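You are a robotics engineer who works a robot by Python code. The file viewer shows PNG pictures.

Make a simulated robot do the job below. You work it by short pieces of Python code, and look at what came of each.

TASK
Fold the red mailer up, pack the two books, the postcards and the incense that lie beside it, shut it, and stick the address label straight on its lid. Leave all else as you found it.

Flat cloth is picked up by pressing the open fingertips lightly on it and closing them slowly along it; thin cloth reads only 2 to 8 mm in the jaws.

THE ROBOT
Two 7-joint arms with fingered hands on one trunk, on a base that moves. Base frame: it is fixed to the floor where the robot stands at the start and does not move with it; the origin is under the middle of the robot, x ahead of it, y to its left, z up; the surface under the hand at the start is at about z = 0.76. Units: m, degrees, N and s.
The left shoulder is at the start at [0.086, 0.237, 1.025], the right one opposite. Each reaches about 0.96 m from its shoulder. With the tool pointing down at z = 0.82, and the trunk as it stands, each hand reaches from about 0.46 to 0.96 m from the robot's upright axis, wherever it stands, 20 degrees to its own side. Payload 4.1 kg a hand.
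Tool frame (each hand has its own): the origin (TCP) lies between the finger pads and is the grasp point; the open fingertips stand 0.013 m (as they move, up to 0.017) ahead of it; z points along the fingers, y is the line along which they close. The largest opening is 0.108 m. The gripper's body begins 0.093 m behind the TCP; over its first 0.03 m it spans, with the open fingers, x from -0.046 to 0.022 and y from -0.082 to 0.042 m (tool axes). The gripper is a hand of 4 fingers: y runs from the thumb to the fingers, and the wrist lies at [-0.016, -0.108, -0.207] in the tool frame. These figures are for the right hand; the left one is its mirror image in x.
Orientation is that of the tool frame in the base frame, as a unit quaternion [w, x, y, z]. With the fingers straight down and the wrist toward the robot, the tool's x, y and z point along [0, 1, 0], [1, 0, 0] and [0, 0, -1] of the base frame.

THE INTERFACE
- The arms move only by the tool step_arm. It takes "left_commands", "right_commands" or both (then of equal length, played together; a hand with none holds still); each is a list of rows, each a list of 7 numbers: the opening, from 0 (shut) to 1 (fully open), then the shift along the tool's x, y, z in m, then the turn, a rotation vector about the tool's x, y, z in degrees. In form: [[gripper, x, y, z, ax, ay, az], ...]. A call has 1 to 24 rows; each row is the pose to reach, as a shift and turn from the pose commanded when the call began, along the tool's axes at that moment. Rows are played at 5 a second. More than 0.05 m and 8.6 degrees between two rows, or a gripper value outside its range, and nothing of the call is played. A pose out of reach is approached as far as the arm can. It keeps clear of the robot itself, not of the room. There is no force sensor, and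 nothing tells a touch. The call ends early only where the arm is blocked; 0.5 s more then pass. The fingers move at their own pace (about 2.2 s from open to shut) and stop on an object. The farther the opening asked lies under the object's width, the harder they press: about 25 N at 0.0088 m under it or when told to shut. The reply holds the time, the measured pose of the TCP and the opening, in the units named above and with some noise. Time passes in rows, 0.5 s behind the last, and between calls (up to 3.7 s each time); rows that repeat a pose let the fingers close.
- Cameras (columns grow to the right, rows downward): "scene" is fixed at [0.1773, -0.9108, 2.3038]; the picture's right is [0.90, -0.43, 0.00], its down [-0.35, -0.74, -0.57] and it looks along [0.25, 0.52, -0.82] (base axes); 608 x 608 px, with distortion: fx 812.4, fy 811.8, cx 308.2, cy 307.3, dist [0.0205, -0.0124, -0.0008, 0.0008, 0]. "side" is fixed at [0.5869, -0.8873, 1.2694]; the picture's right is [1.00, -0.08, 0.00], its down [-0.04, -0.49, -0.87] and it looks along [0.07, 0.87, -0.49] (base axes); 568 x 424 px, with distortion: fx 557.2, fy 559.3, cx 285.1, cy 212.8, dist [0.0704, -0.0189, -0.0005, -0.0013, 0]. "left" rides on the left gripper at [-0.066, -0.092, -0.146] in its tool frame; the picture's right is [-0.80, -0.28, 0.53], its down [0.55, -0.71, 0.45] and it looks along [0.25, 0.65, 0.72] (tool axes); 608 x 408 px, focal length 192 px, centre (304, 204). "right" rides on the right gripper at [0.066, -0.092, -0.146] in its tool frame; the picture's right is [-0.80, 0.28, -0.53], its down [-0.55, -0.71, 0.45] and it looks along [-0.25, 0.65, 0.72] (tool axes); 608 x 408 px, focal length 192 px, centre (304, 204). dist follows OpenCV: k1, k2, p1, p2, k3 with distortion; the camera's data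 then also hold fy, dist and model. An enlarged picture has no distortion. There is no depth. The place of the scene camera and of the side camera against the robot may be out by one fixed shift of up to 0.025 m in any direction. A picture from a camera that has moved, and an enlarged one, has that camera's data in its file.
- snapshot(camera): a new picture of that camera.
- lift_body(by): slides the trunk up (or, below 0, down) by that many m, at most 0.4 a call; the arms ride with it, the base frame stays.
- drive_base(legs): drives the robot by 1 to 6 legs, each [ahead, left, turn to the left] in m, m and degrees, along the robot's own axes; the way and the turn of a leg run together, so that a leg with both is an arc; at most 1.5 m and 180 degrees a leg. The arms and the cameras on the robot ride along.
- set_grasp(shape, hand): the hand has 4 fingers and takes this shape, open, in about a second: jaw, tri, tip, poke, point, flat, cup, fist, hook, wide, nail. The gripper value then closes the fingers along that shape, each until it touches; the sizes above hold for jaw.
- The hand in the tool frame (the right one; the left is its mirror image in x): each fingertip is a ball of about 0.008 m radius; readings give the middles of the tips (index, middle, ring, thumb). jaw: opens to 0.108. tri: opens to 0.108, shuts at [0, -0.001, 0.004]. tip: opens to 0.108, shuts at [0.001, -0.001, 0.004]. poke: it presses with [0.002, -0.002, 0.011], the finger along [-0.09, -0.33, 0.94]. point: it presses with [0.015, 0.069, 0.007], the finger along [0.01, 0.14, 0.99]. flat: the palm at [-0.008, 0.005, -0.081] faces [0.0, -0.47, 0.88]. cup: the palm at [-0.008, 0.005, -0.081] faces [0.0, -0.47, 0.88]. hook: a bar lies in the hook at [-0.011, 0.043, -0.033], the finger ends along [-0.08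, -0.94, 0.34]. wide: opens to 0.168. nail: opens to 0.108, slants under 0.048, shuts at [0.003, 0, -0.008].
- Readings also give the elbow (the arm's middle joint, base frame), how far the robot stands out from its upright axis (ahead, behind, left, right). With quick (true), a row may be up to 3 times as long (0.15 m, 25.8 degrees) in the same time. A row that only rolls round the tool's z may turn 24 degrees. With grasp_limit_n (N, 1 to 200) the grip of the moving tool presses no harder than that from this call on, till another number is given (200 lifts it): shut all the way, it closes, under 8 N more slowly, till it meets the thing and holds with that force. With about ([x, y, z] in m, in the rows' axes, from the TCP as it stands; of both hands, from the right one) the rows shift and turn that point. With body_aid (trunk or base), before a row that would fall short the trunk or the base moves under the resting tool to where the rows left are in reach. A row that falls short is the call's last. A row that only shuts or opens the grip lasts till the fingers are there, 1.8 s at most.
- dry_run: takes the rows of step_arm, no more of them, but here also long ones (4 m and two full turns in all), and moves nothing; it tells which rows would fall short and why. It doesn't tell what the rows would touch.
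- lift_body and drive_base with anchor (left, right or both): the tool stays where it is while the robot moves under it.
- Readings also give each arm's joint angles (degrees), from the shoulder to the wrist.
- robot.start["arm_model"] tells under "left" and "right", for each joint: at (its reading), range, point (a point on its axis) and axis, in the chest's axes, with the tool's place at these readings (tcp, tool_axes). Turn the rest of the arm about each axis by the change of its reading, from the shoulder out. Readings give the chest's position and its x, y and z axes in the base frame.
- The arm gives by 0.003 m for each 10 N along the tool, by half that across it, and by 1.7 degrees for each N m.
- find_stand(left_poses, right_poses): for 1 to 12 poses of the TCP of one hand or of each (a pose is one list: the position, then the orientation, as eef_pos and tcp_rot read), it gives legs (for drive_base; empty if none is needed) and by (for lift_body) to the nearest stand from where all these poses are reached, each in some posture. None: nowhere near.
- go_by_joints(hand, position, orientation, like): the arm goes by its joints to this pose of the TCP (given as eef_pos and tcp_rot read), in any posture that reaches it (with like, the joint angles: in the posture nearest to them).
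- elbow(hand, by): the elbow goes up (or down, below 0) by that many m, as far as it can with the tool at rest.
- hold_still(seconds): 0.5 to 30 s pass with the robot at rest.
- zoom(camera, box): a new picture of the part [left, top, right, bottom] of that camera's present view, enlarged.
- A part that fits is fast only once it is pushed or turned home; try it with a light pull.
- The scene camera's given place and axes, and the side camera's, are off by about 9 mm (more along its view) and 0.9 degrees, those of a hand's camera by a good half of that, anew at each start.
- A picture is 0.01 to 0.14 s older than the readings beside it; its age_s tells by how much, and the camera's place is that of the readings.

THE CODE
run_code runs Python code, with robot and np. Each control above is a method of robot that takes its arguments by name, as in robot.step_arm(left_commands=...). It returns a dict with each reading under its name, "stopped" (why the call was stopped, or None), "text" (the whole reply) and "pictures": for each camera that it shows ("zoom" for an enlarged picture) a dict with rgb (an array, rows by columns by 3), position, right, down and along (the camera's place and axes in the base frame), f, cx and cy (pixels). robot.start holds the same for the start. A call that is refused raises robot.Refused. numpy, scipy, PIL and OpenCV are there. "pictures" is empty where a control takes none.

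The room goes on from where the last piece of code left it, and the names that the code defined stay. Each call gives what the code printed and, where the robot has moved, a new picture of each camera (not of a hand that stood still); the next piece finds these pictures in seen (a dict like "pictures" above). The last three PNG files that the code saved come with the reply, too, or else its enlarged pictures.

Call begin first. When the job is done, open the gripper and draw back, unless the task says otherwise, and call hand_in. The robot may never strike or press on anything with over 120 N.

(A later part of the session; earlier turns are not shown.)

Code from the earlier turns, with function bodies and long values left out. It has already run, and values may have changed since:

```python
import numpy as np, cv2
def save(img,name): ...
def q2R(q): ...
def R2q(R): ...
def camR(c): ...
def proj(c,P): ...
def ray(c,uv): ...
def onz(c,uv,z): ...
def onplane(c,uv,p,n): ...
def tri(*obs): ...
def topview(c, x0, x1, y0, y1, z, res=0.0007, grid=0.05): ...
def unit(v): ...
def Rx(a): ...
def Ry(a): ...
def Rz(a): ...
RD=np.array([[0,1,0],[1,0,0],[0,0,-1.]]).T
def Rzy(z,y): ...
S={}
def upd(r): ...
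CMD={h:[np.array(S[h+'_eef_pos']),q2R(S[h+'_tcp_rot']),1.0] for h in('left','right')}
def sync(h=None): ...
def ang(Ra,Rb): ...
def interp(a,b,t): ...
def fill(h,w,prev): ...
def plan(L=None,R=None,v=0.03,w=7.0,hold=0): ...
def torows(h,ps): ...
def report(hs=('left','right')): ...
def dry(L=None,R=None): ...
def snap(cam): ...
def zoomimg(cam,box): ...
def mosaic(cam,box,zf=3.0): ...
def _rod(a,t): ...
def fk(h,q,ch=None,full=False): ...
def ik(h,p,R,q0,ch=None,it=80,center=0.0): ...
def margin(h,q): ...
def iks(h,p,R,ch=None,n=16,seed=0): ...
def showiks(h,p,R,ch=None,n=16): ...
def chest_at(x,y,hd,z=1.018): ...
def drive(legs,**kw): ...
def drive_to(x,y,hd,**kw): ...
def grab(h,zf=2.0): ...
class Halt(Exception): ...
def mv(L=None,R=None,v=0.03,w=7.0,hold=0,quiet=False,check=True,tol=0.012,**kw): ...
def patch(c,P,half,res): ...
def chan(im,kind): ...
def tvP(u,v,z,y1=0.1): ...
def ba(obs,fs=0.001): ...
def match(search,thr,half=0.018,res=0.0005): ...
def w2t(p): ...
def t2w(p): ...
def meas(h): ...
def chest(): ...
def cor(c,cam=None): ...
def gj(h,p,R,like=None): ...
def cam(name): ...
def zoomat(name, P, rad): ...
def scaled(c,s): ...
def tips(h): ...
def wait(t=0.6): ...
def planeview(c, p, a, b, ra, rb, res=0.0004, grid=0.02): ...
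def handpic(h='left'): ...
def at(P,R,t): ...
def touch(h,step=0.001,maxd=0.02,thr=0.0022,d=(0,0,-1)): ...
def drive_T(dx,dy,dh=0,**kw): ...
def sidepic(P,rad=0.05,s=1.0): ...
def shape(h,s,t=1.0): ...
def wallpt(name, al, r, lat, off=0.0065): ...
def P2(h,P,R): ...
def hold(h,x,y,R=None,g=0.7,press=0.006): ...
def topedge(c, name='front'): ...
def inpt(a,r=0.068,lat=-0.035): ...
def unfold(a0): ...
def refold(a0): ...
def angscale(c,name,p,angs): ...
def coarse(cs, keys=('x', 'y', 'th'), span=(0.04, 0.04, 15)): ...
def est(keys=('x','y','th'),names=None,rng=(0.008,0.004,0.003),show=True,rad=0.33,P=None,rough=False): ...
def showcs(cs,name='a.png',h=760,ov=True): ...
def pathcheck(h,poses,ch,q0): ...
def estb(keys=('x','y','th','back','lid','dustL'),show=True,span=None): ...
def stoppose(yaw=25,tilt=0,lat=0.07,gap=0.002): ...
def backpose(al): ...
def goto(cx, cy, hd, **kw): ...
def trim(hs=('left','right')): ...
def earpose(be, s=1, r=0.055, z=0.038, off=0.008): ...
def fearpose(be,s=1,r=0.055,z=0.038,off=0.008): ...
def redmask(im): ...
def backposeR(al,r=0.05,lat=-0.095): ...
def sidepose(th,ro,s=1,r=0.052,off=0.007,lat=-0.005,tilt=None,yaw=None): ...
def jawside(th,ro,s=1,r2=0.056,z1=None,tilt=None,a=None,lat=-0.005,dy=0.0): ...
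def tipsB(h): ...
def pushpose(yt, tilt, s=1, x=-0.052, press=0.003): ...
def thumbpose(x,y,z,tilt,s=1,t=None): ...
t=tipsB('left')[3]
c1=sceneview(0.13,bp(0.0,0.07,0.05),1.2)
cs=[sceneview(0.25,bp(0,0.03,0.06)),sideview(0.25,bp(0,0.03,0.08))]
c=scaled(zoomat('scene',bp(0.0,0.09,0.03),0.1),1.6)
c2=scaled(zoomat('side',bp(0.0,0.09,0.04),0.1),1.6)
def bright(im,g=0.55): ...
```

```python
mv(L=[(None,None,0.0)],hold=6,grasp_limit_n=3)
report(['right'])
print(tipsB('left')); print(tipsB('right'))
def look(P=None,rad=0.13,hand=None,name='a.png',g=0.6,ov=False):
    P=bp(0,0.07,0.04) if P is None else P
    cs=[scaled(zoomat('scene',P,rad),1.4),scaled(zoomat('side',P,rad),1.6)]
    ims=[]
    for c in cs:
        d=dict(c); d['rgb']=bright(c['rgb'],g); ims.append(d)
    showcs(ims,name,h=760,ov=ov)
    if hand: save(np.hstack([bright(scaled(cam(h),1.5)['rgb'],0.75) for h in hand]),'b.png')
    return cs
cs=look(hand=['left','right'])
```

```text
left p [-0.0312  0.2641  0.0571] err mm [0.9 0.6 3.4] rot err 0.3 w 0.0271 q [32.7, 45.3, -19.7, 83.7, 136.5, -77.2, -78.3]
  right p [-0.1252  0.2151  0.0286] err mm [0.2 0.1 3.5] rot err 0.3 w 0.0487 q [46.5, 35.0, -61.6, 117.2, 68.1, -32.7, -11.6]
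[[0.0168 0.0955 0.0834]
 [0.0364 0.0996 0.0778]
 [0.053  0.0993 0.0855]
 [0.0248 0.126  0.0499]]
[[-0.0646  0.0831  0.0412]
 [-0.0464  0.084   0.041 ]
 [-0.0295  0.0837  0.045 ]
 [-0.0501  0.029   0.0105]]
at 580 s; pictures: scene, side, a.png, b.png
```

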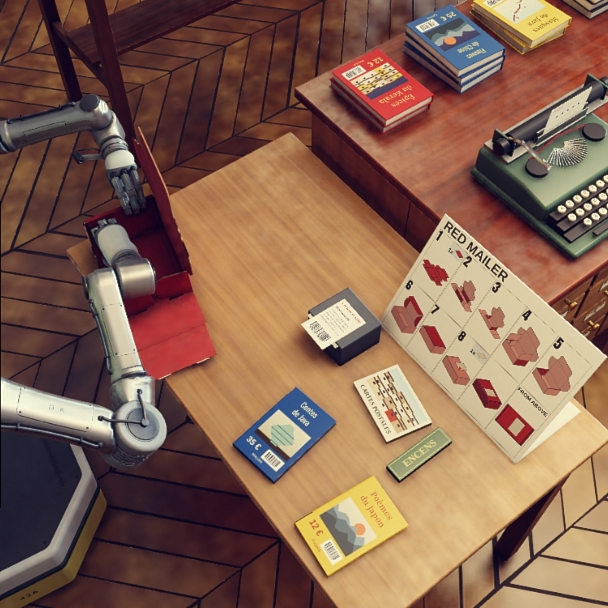

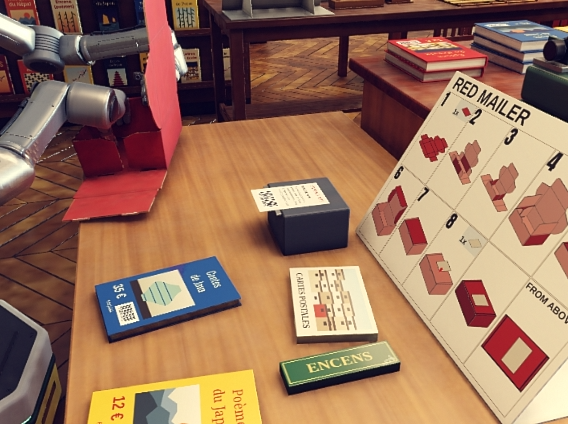

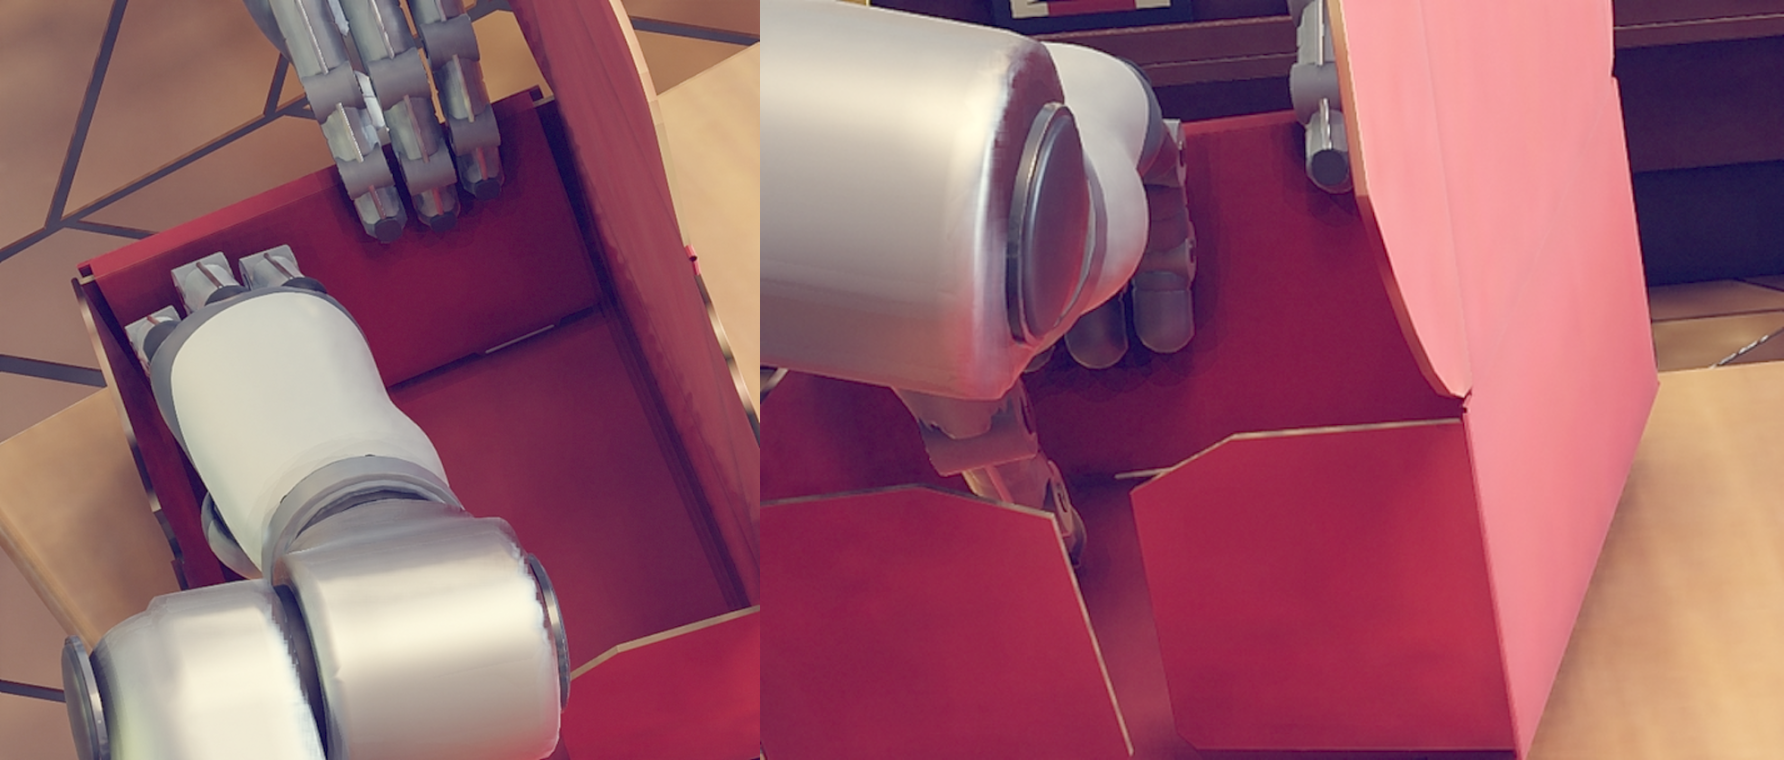

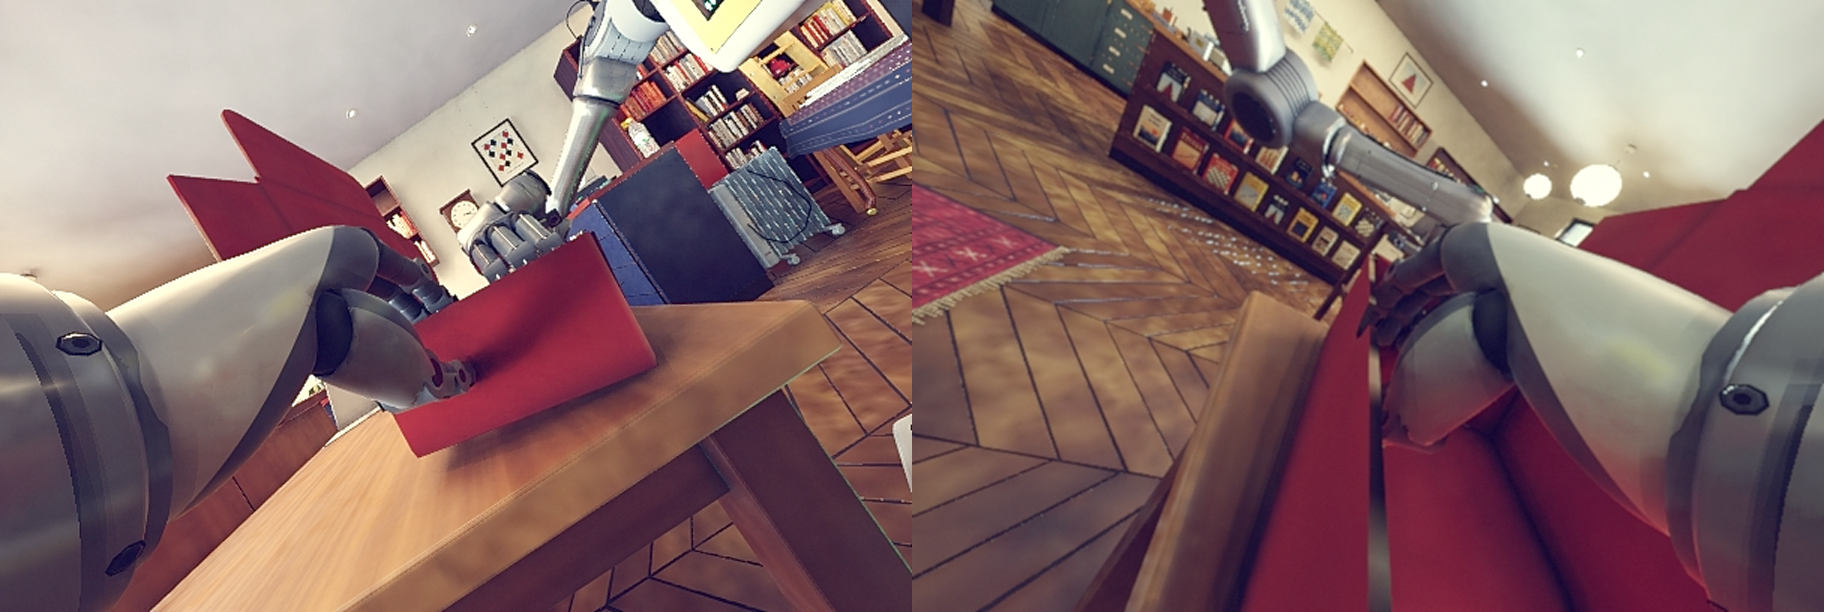

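```python
o=bR(np.eye(3))
print((CMD['left'][0]-bp(0,0))@o)
def wallpose(x,y,z,tilt,s=1): return (bp(x,s*y,z),bR(Rz(-s*90)@Ry(-tilt)@RD))
mv(L=[wallpose(0.024,0.123,0.052,30),wallpose(0.024,0.121,0.045,12)],w=4,v=0.004,hold=2,grasp_limit_n=3)
print(tipsB('left')); print(tipsB('right'))
cs=look(hand=['left'])
```

```text
[0.025  0.1226 0.0537]
  left p [-0.0347  0.2631  0.047 ] err mm [-1.3  0.9  2. ] rot err 0.3 w 0.0233 q [45.1, 55.5, -38.1, 103.9, 108.7, -69.0, -52.2]
[[0.0134 0.0843 0.0505]
 [0.0315 0.0928 0.0482]
 [0.0499 0.0851 0.0545]
 [0.0211 0.1239 0.0435]]
[[-0.0649  0.0826  0.0402]
 [-0.0467  0.0835  0.0401]
 [-0.0298  0.0832  0.0441]
 [-0.0497  0.026   0.0083]]
at 583 s; pictures: scene, left, side, a.png, b.png
```

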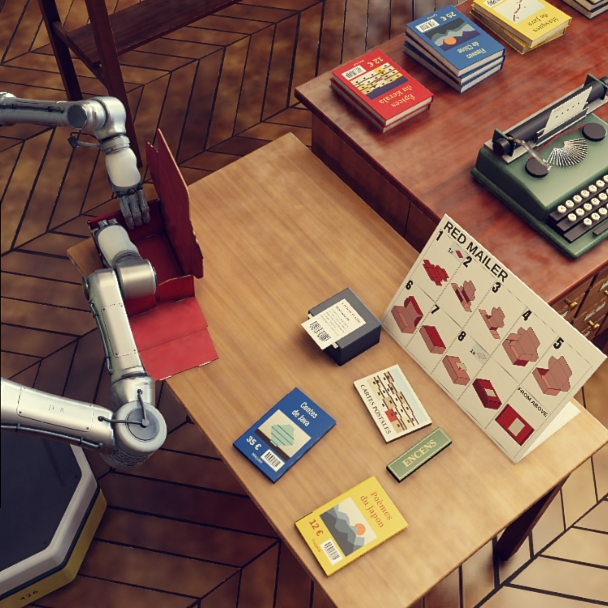

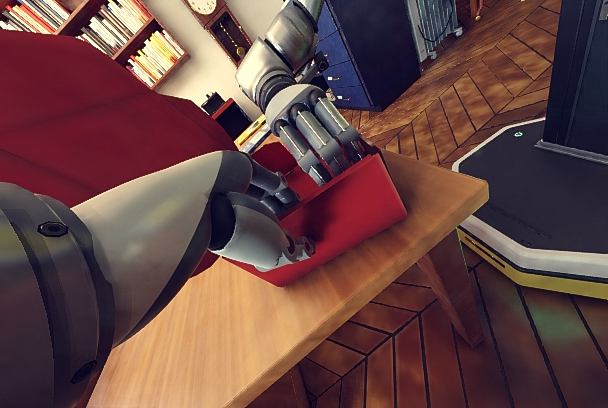

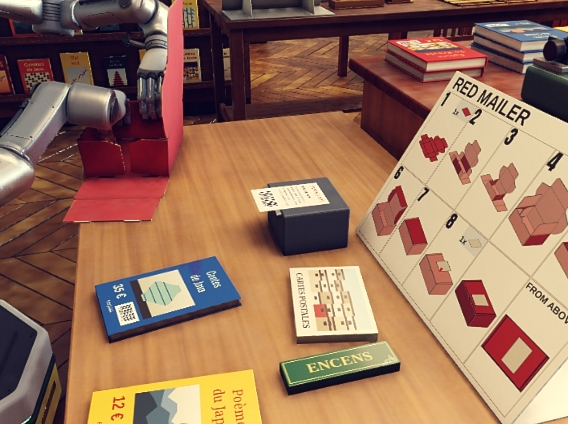

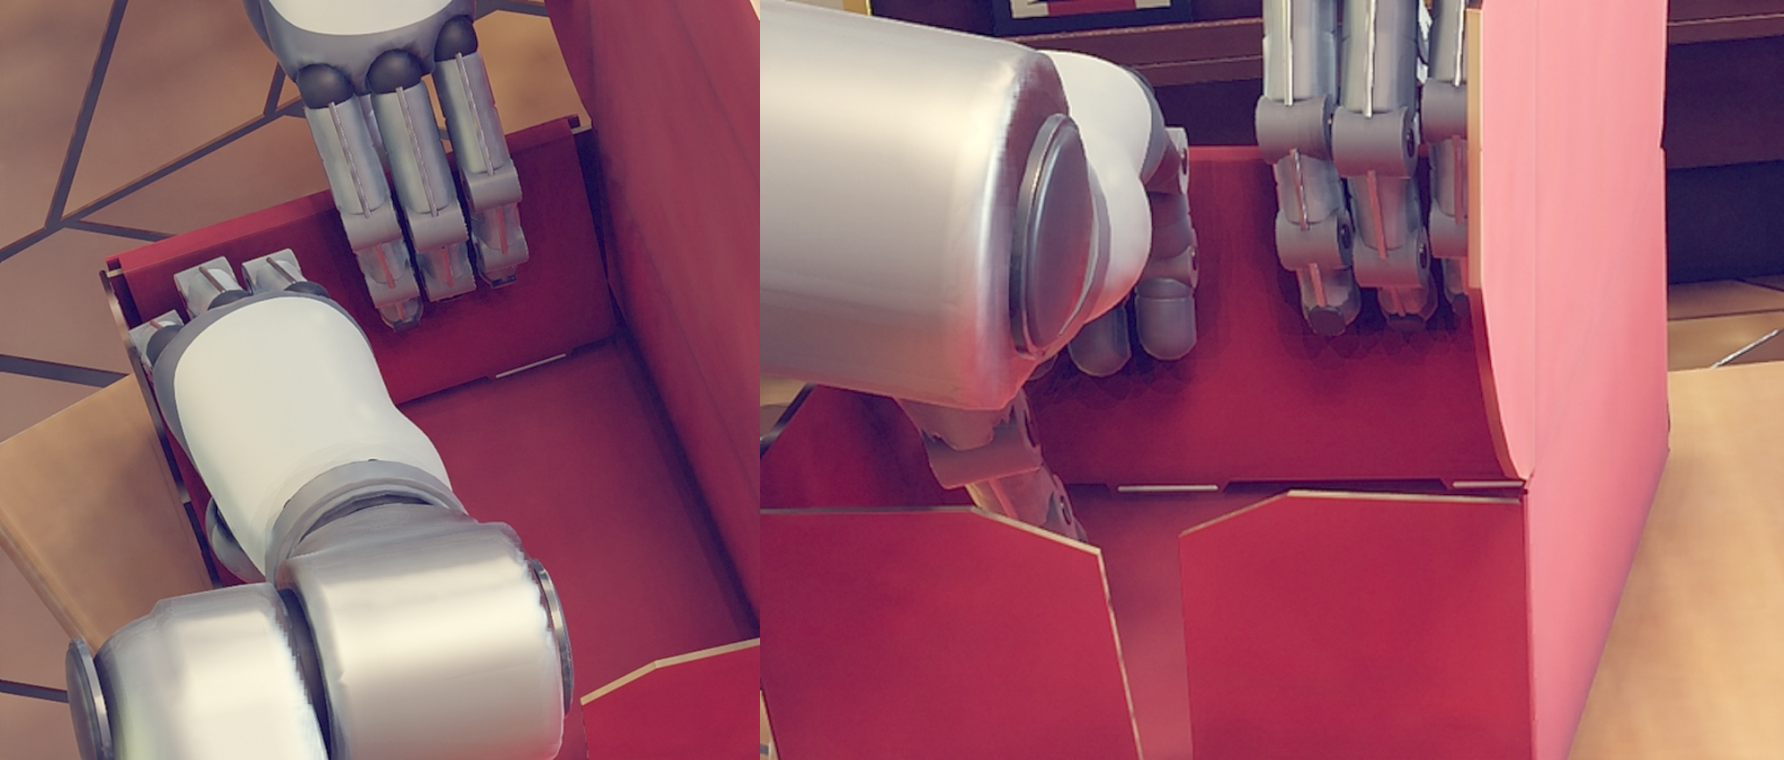

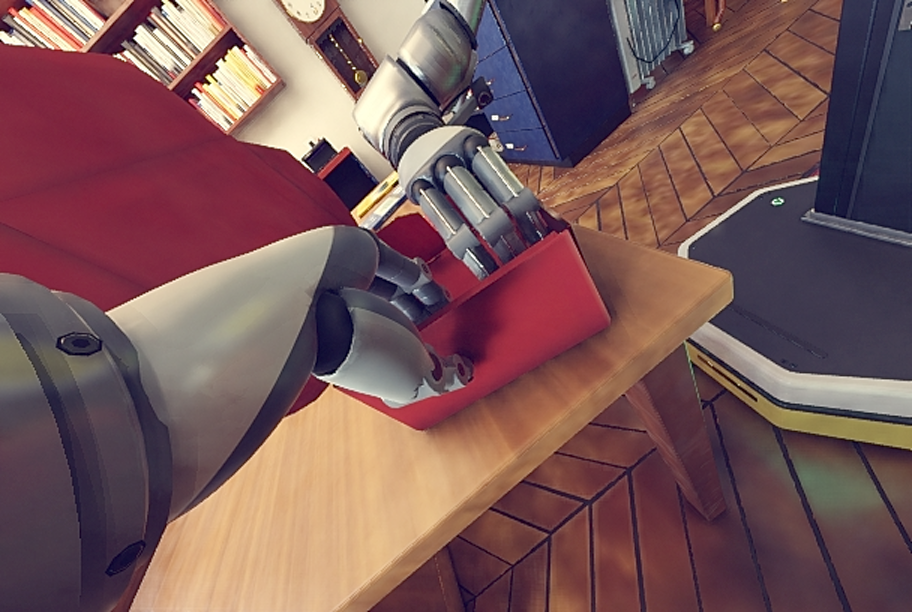

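```python
mv(L=[(None,None,0.0)],hold=6,grasp_limit_n=6)
print(tipsB('left'))
mv(L=[(None,None,0.0)],hold=6,grasp_limit_n=25)
print(tipsB('left'))
cs=look(hand=['left'])
```

```text
left p [-0.0345  0.2635  0.0465] err mm [-1.1  1.3  1.5] rot err 0.3 w 0.0236 q [45.1, 55.5, -38.2, 103.9, 108.7, -69.0, -52.2]
[[0.0137 0.0863 0.0496]
 [0.0323 0.091  0.0479]
 [0.0488 0.0908 0.0531]
 [0.0206 0.124  0.0442]]
  left p [-0.0346  0.2662  0.0466] err mm [-1.3  4.   1.6] rot err 0.3 w 0.021 q [45.0, 55.5, -38.1, 103.8, 108.8, -69.1, -52.6]
[[0.0138 0.0953 0.0497]
 [0.0305 0.0952 0.0481]
 [0.049  0.0959 0.0529]
 [0.0188 0.1238 0.0456]]
at 587 s; pictures: scene, side, a.png, b.png
```

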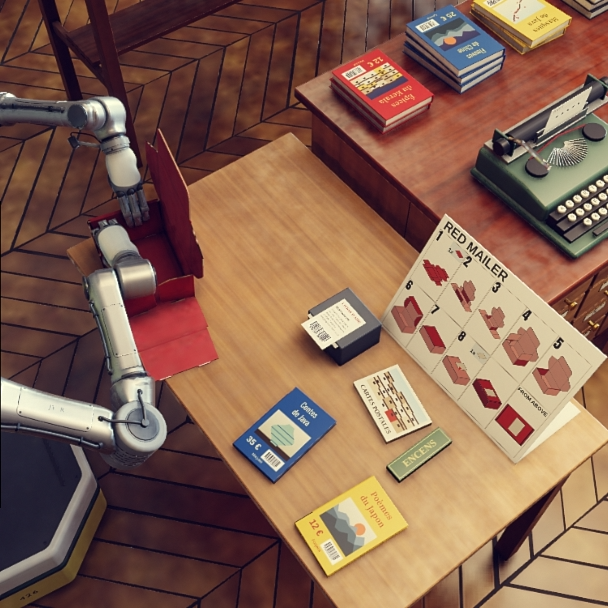

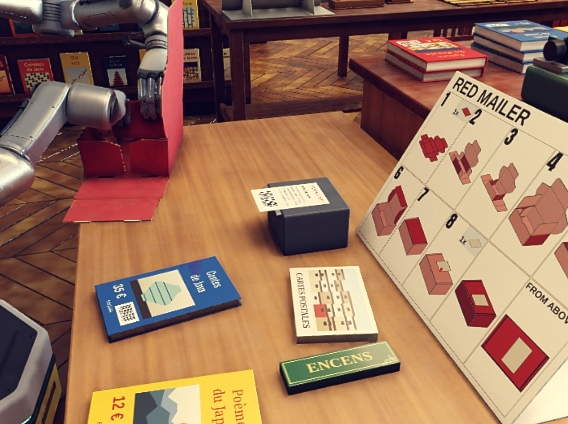

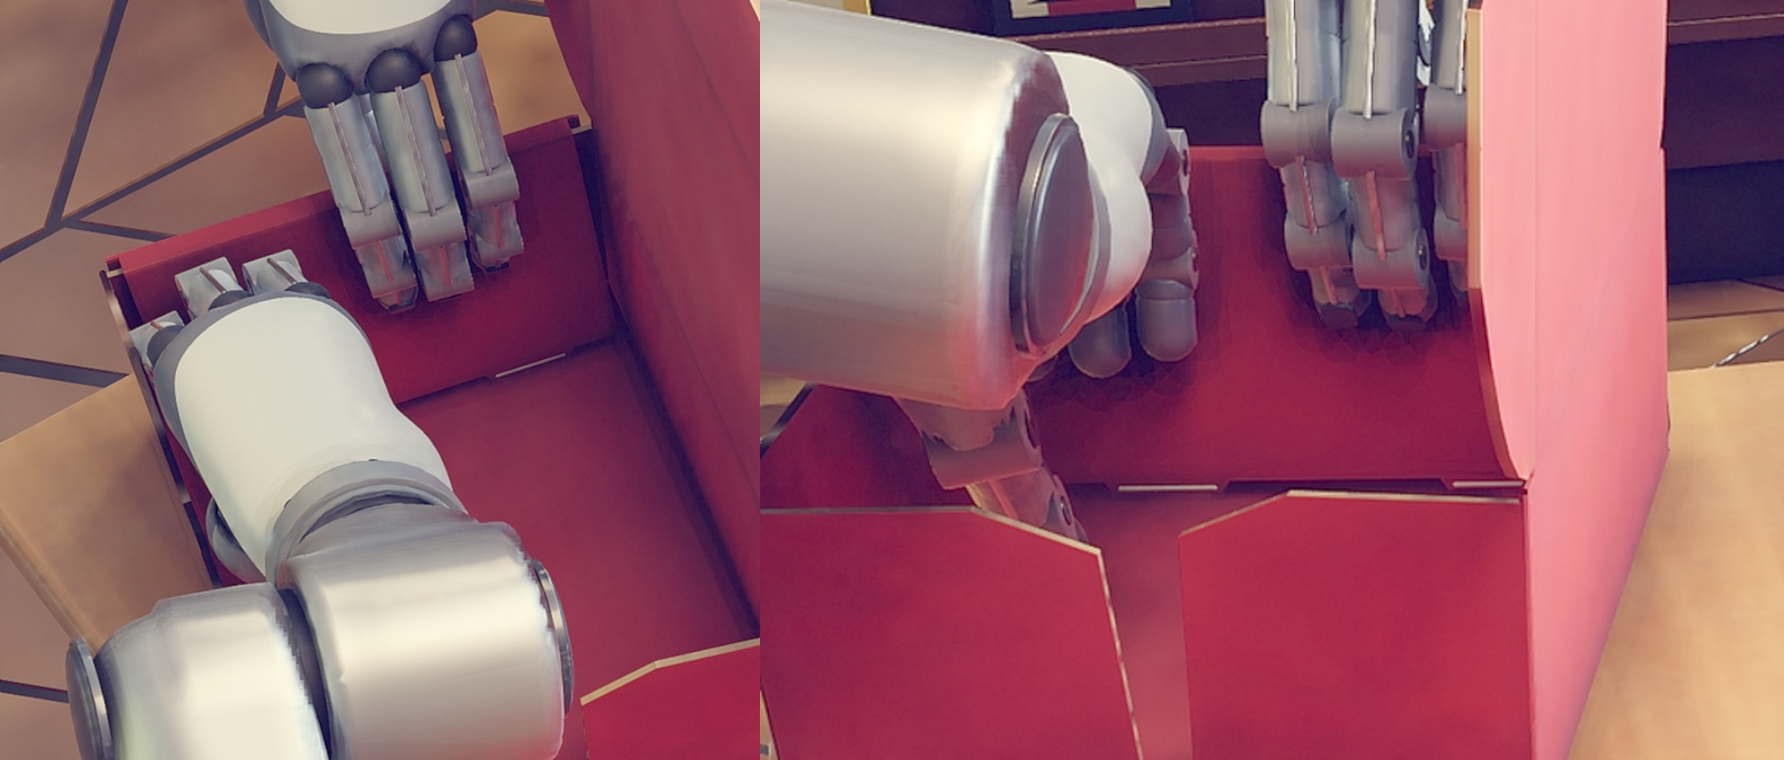

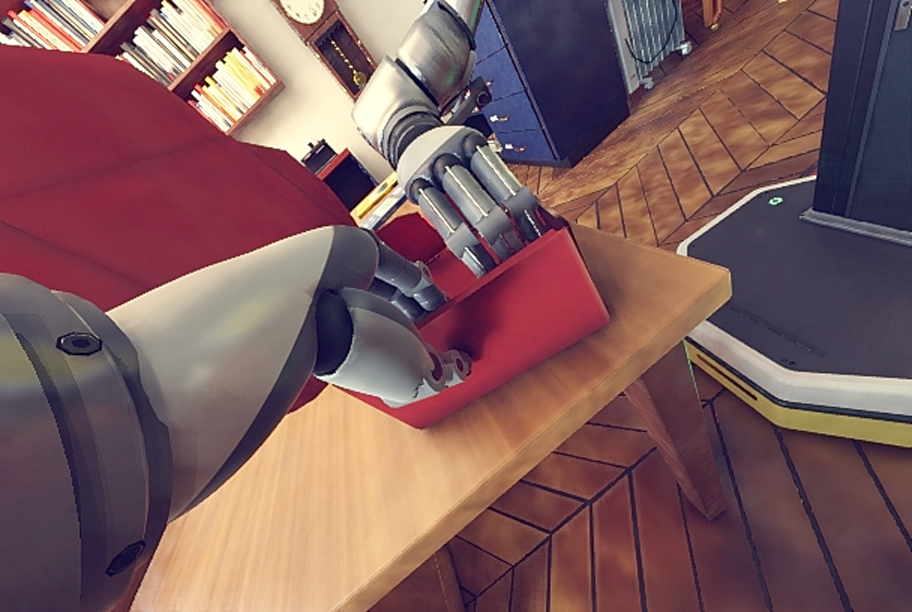

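```python
mv(L=[(*wallpose(0.024,0.113,0.045,12),0.0)],v=0.004,hold=1,grasp_limit_n=25)
print(tipsB('left'))
cs0=look(name='c.png',rad=0.1,P=bp(0,0.09,0.04))
mv(L=[(None,None,0.45)],hold=4)
print(tipsB('left'))
cs=look(hand=['left'],rad=0.1,P=bp(0,0.09,0.04))
```

```text
left p [-0.0363  0.2575  0.0473] err mm [-1.1  3.1  2.3] rot err 0.3 w 0.0193 q [45.5, 54.8, -38.5, 104.1, 108.0, -68.9, -51.5]
[[0.0139 0.0861 0.0489]
 [0.0309 0.0864 0.0487]
 [0.0494 0.0871 0.0535]
 [0.0205 0.116  0.0452]]
  left p [-0.0371  0.2557  0.0464] err mm [-1.8  1.3  1.4] rot err 0.2 w 0.0494 q [45.4, 54.8, -38.6, 104.4, 107.8, -68.5, -51.0]
[[0.0138 0.0816 0.049 ]
 [0.0319 0.082  0.0483]
 [0.0494 0.0818 0.0534]
 [0.0248 0.1441 0.0375]]
at 591 s; pictures: scene, left, side, c.png, a.png, b.png
```

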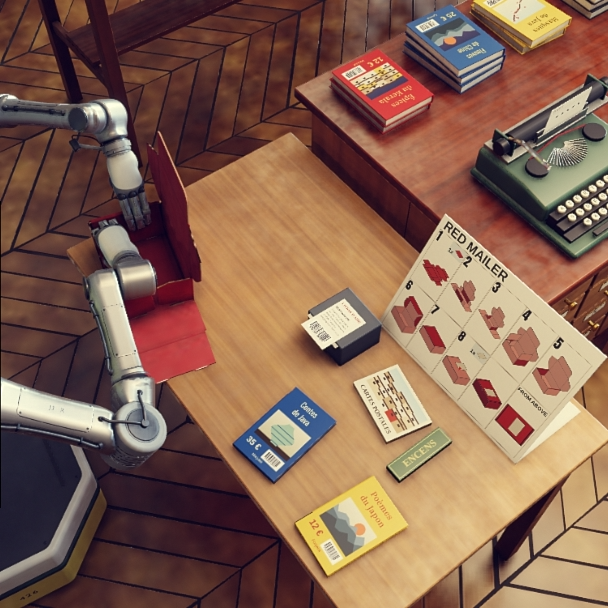

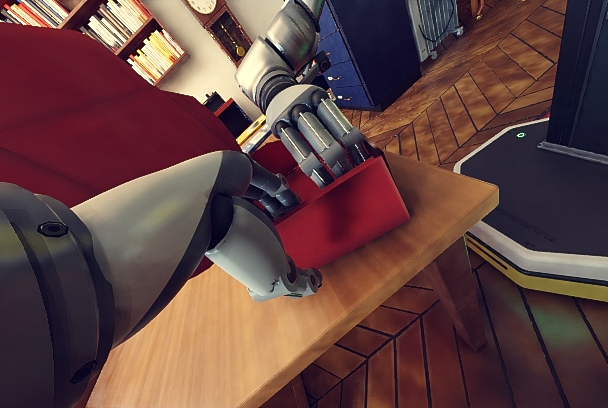

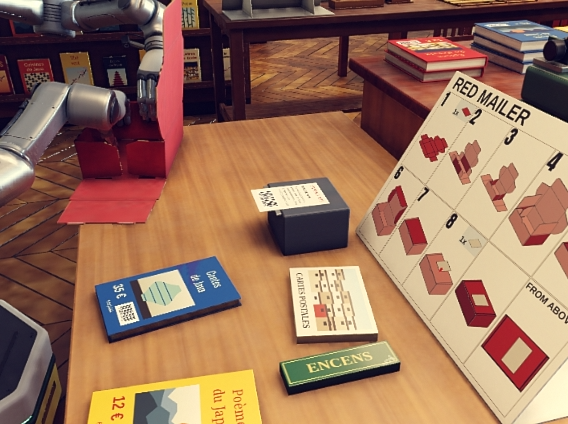

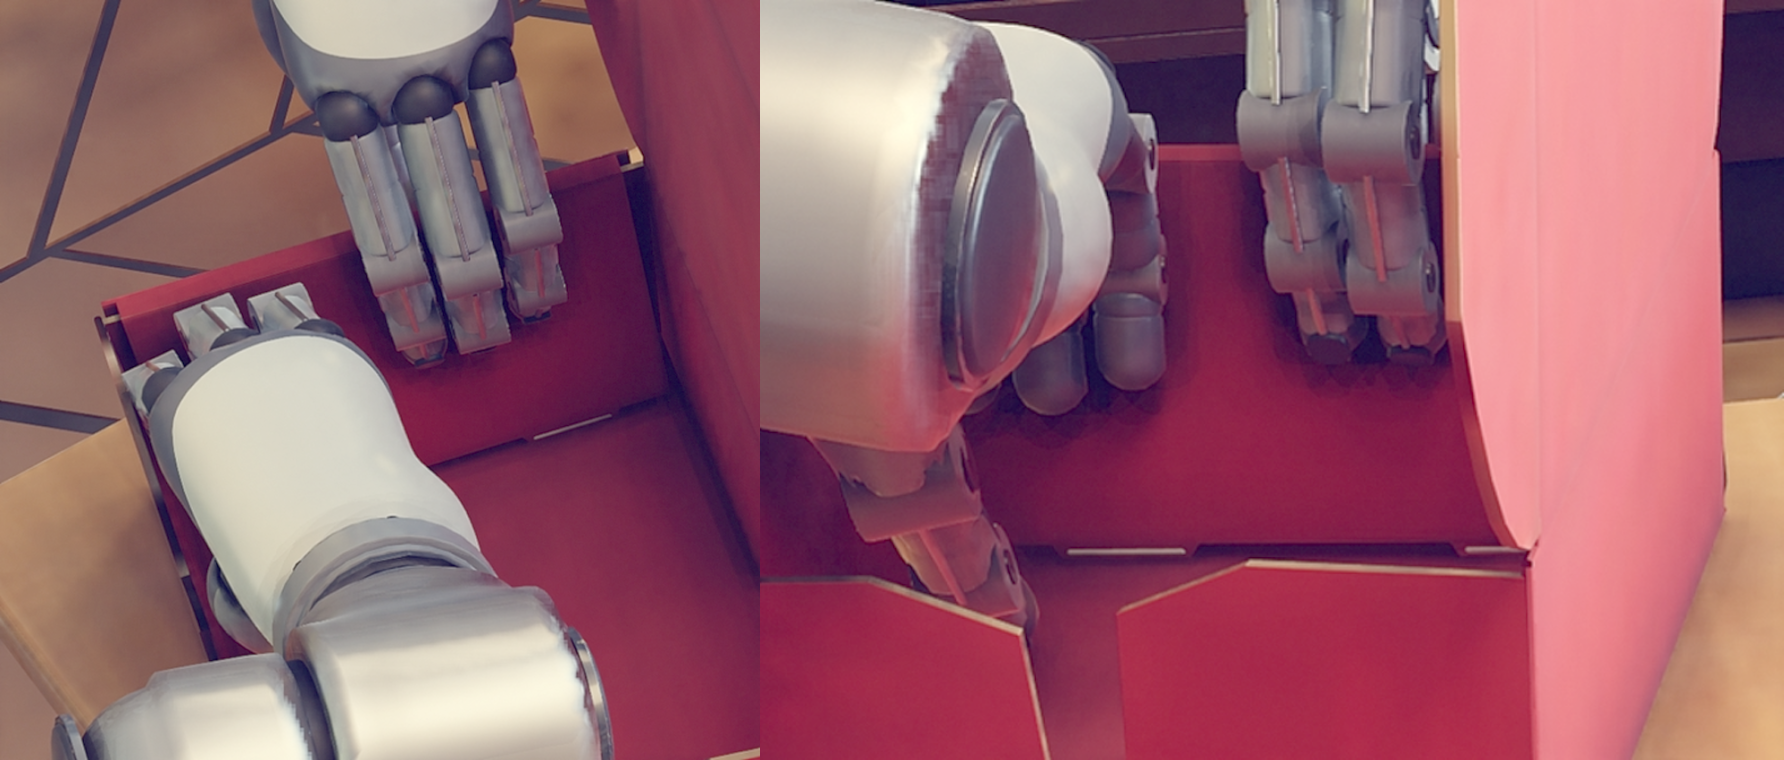

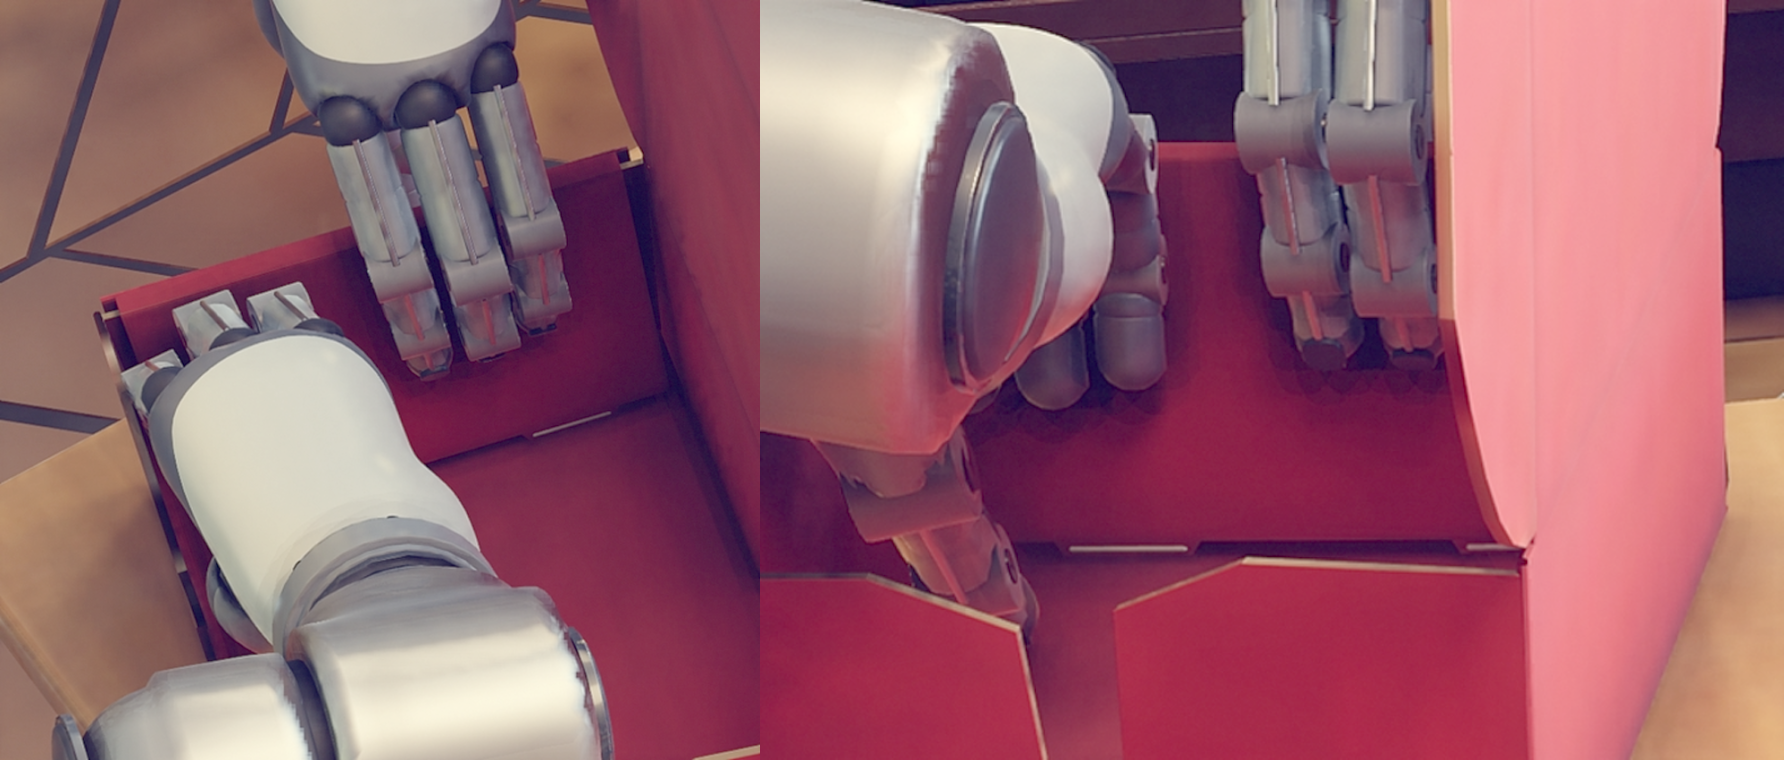

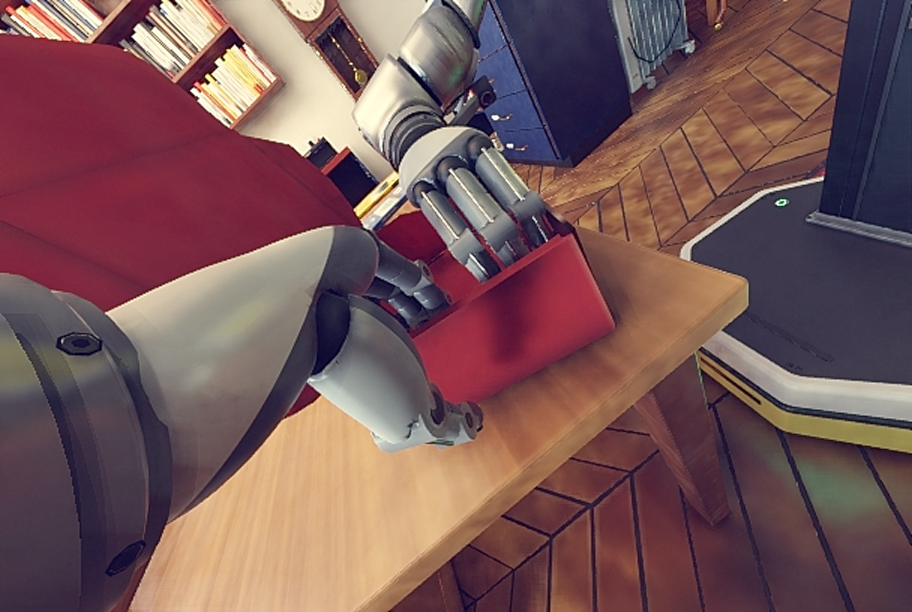

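```python
pl=CMD['left'][0]; pr=CMD['right'][0]
mv(L=[(pl+o@[-0.005,-0.008,0.0],None,0.5),(pl+o@[-0.005,-0.008,0.075],)],v=0.015,hold=1,grasp_limit_n=200)
mv(R=[(pr+o@[0.004,-0.012,0.012],),(pr+o@[0.015,-0.03,0.13],)],v=0.015,hold=1)
cs=look(hand=['left','right'],rad=0.1,P=bp(0,0.09,0.04))
```

```text
left p [-0.0438  0.2487  0.1207] err mm [-1.8  0.9  0.7] rot err 0.2 w 0.0532 q [50.7, 58.2, -36.3, 108.8, 111.8, -70.3, -44.0]
  right p [-0.1186  0.182   0.1553] err mm [-0.7 -0.2  0.2] rot err 0.5 w 0.0484 q [56.4, 43.2, -53.5, 125.0, 78.6, -37.9, -4.4]
at 595 s; pictures: scene, right, left, side, a.png, b.png
```

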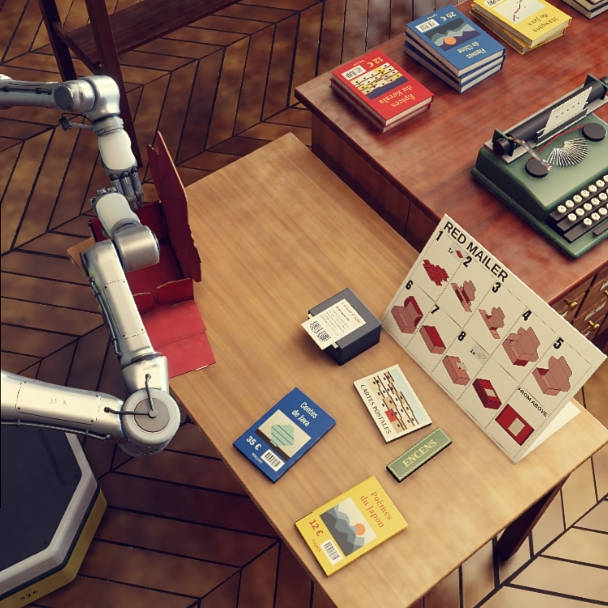

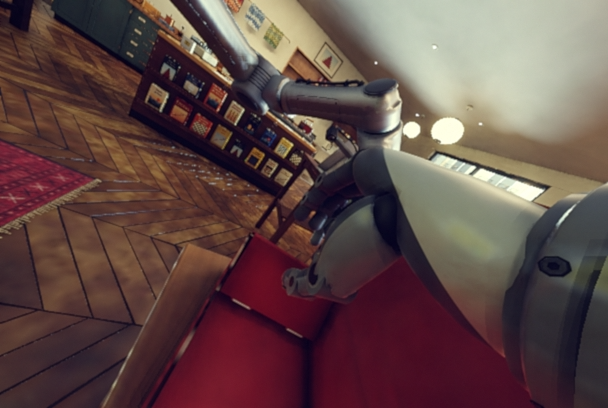

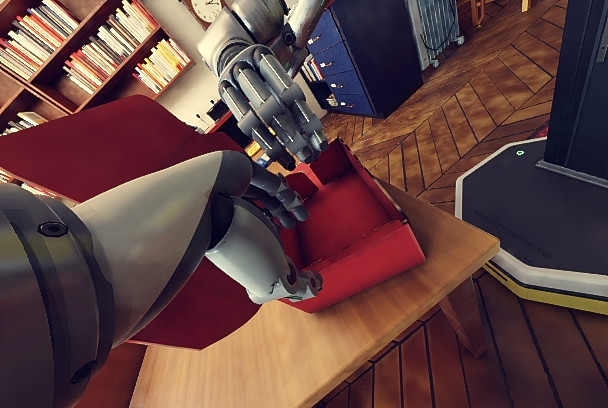

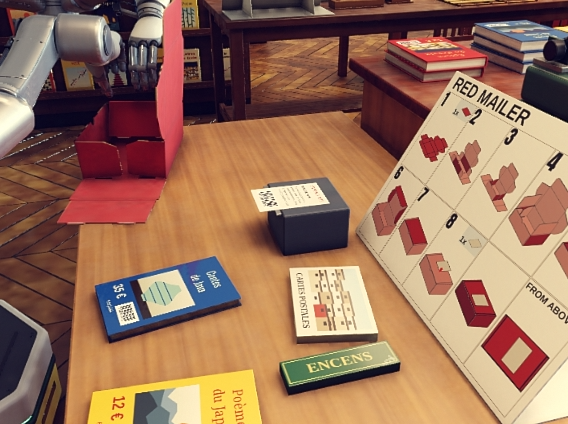

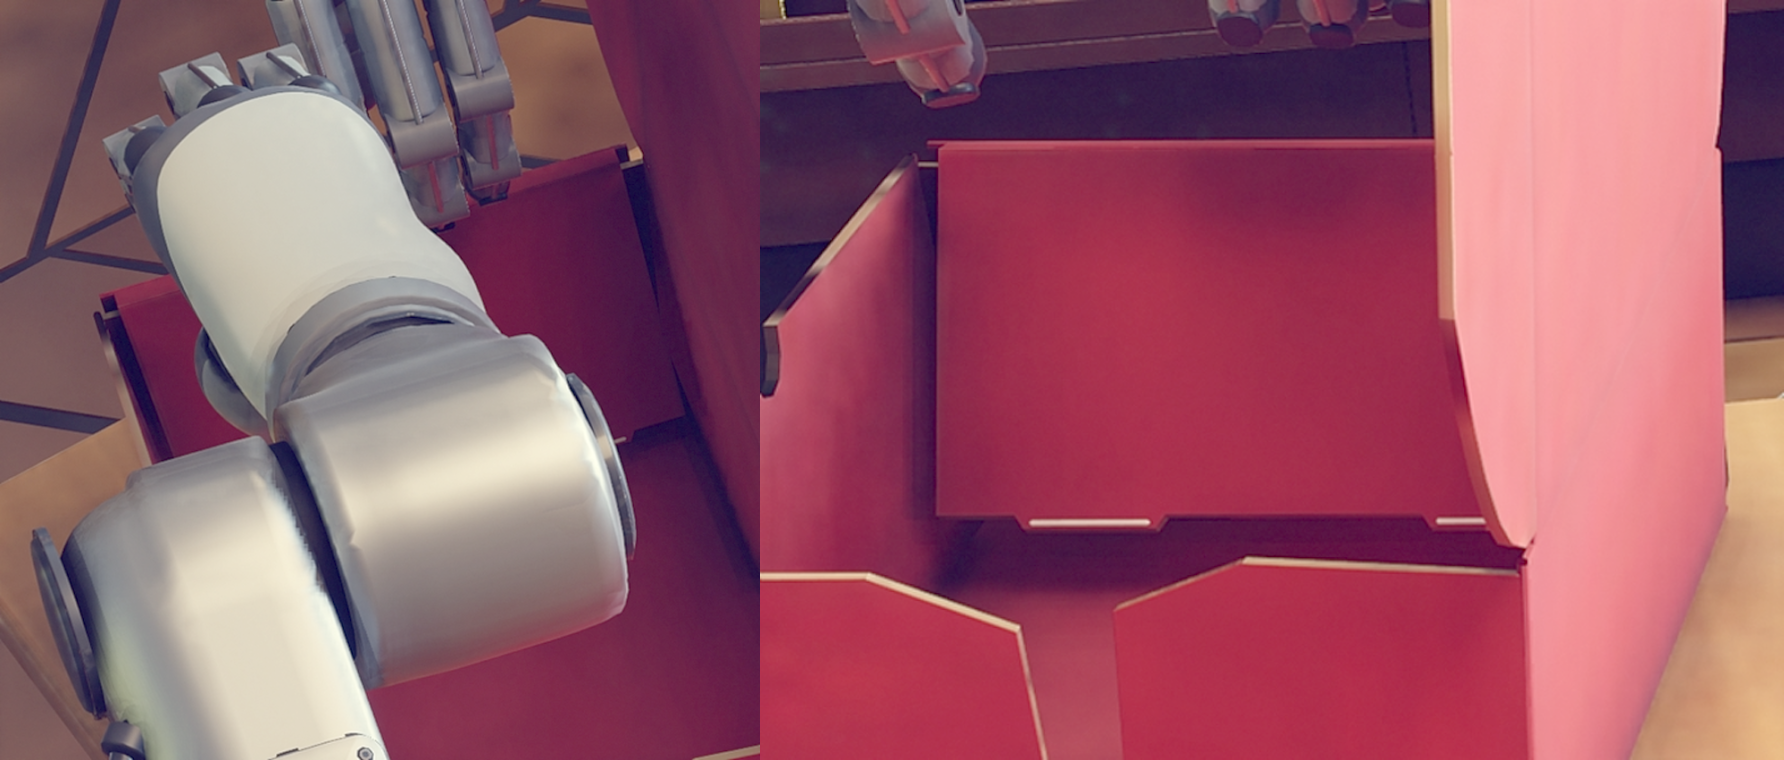

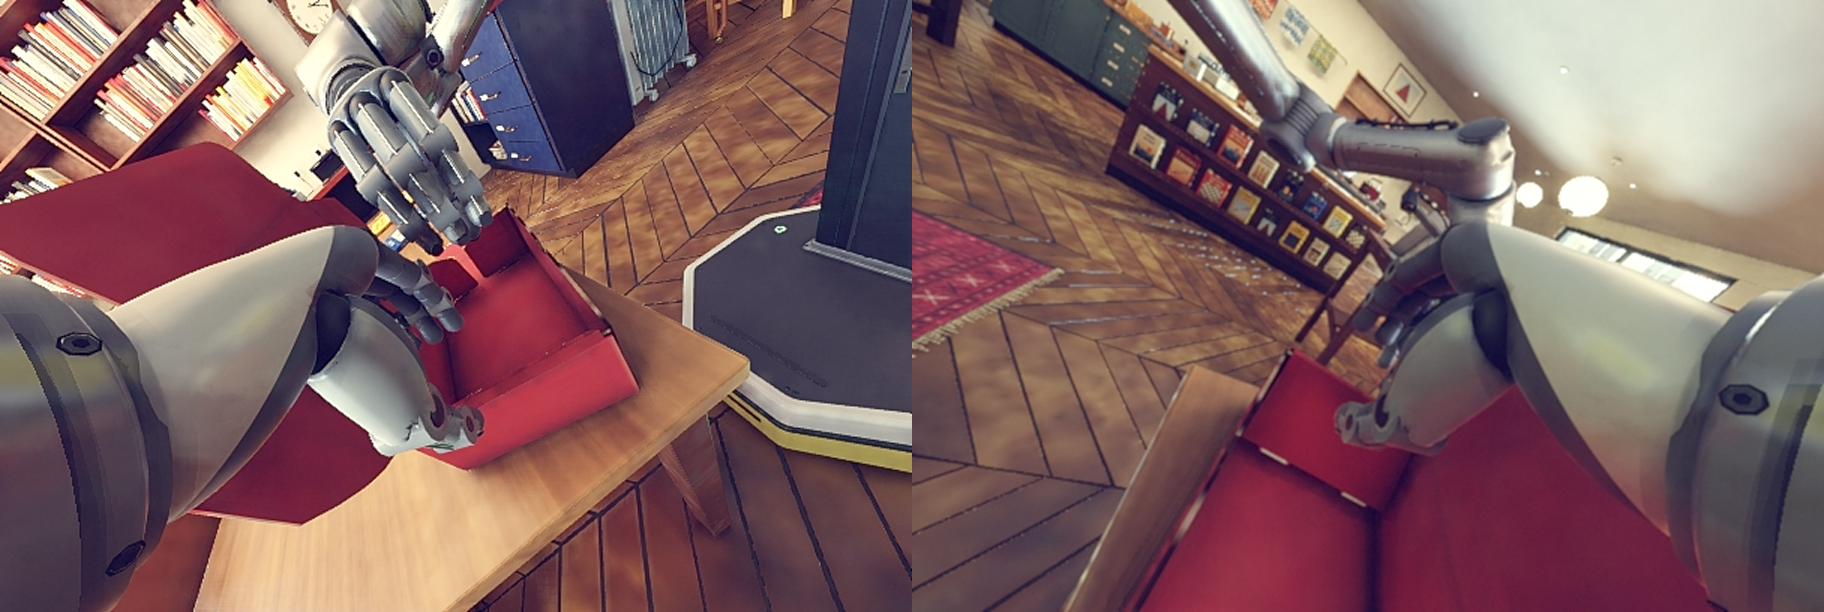

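```python
B.update(sideL=88,spineL=80,inL=75)
cs1=estb(keys=('x','y','th','back','lid','dustL'))
def px(cs,i,u,v,h=760):
    x0=0
    for j in range(i): x0+=int(h*cs[j]['rgb'].shape[1]/cs[j]['rgb'].shape[0])
    k=cs[i]['rgb'].shape[0]/h; return (cs[i],np.array([(u-x0)*k,v*k]))
def toB(P): return (np.array(P)-bp(0,0))@bR(np.eye(3))
P,e=tri(px(cs0,0,533,438),px(cs0,1,1466,549)); print('rear tab front end, pinched',toB(P),e)
P,e=tri(px(cs0,0,103,301),px(cs,1,929,143)); print('outer top front corner',toB(P),e)
P,e=tri(px(cs,0,100,297),px(cs,1,929,143)); print('outer top front corner now',toB(P),e)
```

```text
{'x': -0.078, 'y': 0.1395, 'th': -15.6, 'back': 85.4, 'lid': 0.4, 'dustL': 13.6} 764 med 0.67 mm
rear tab front end, pinched [0.0276 0.0881 0.0049] [0.0001, 0.0001]
outer top front corner [-0.0852  0.1189  0.0861] [0.0001, 0.0001]
outer top front corner now [-0.0858  0.1213  0.0853] [0.0, 0.0]
at 595 s; pictures: a.png
```

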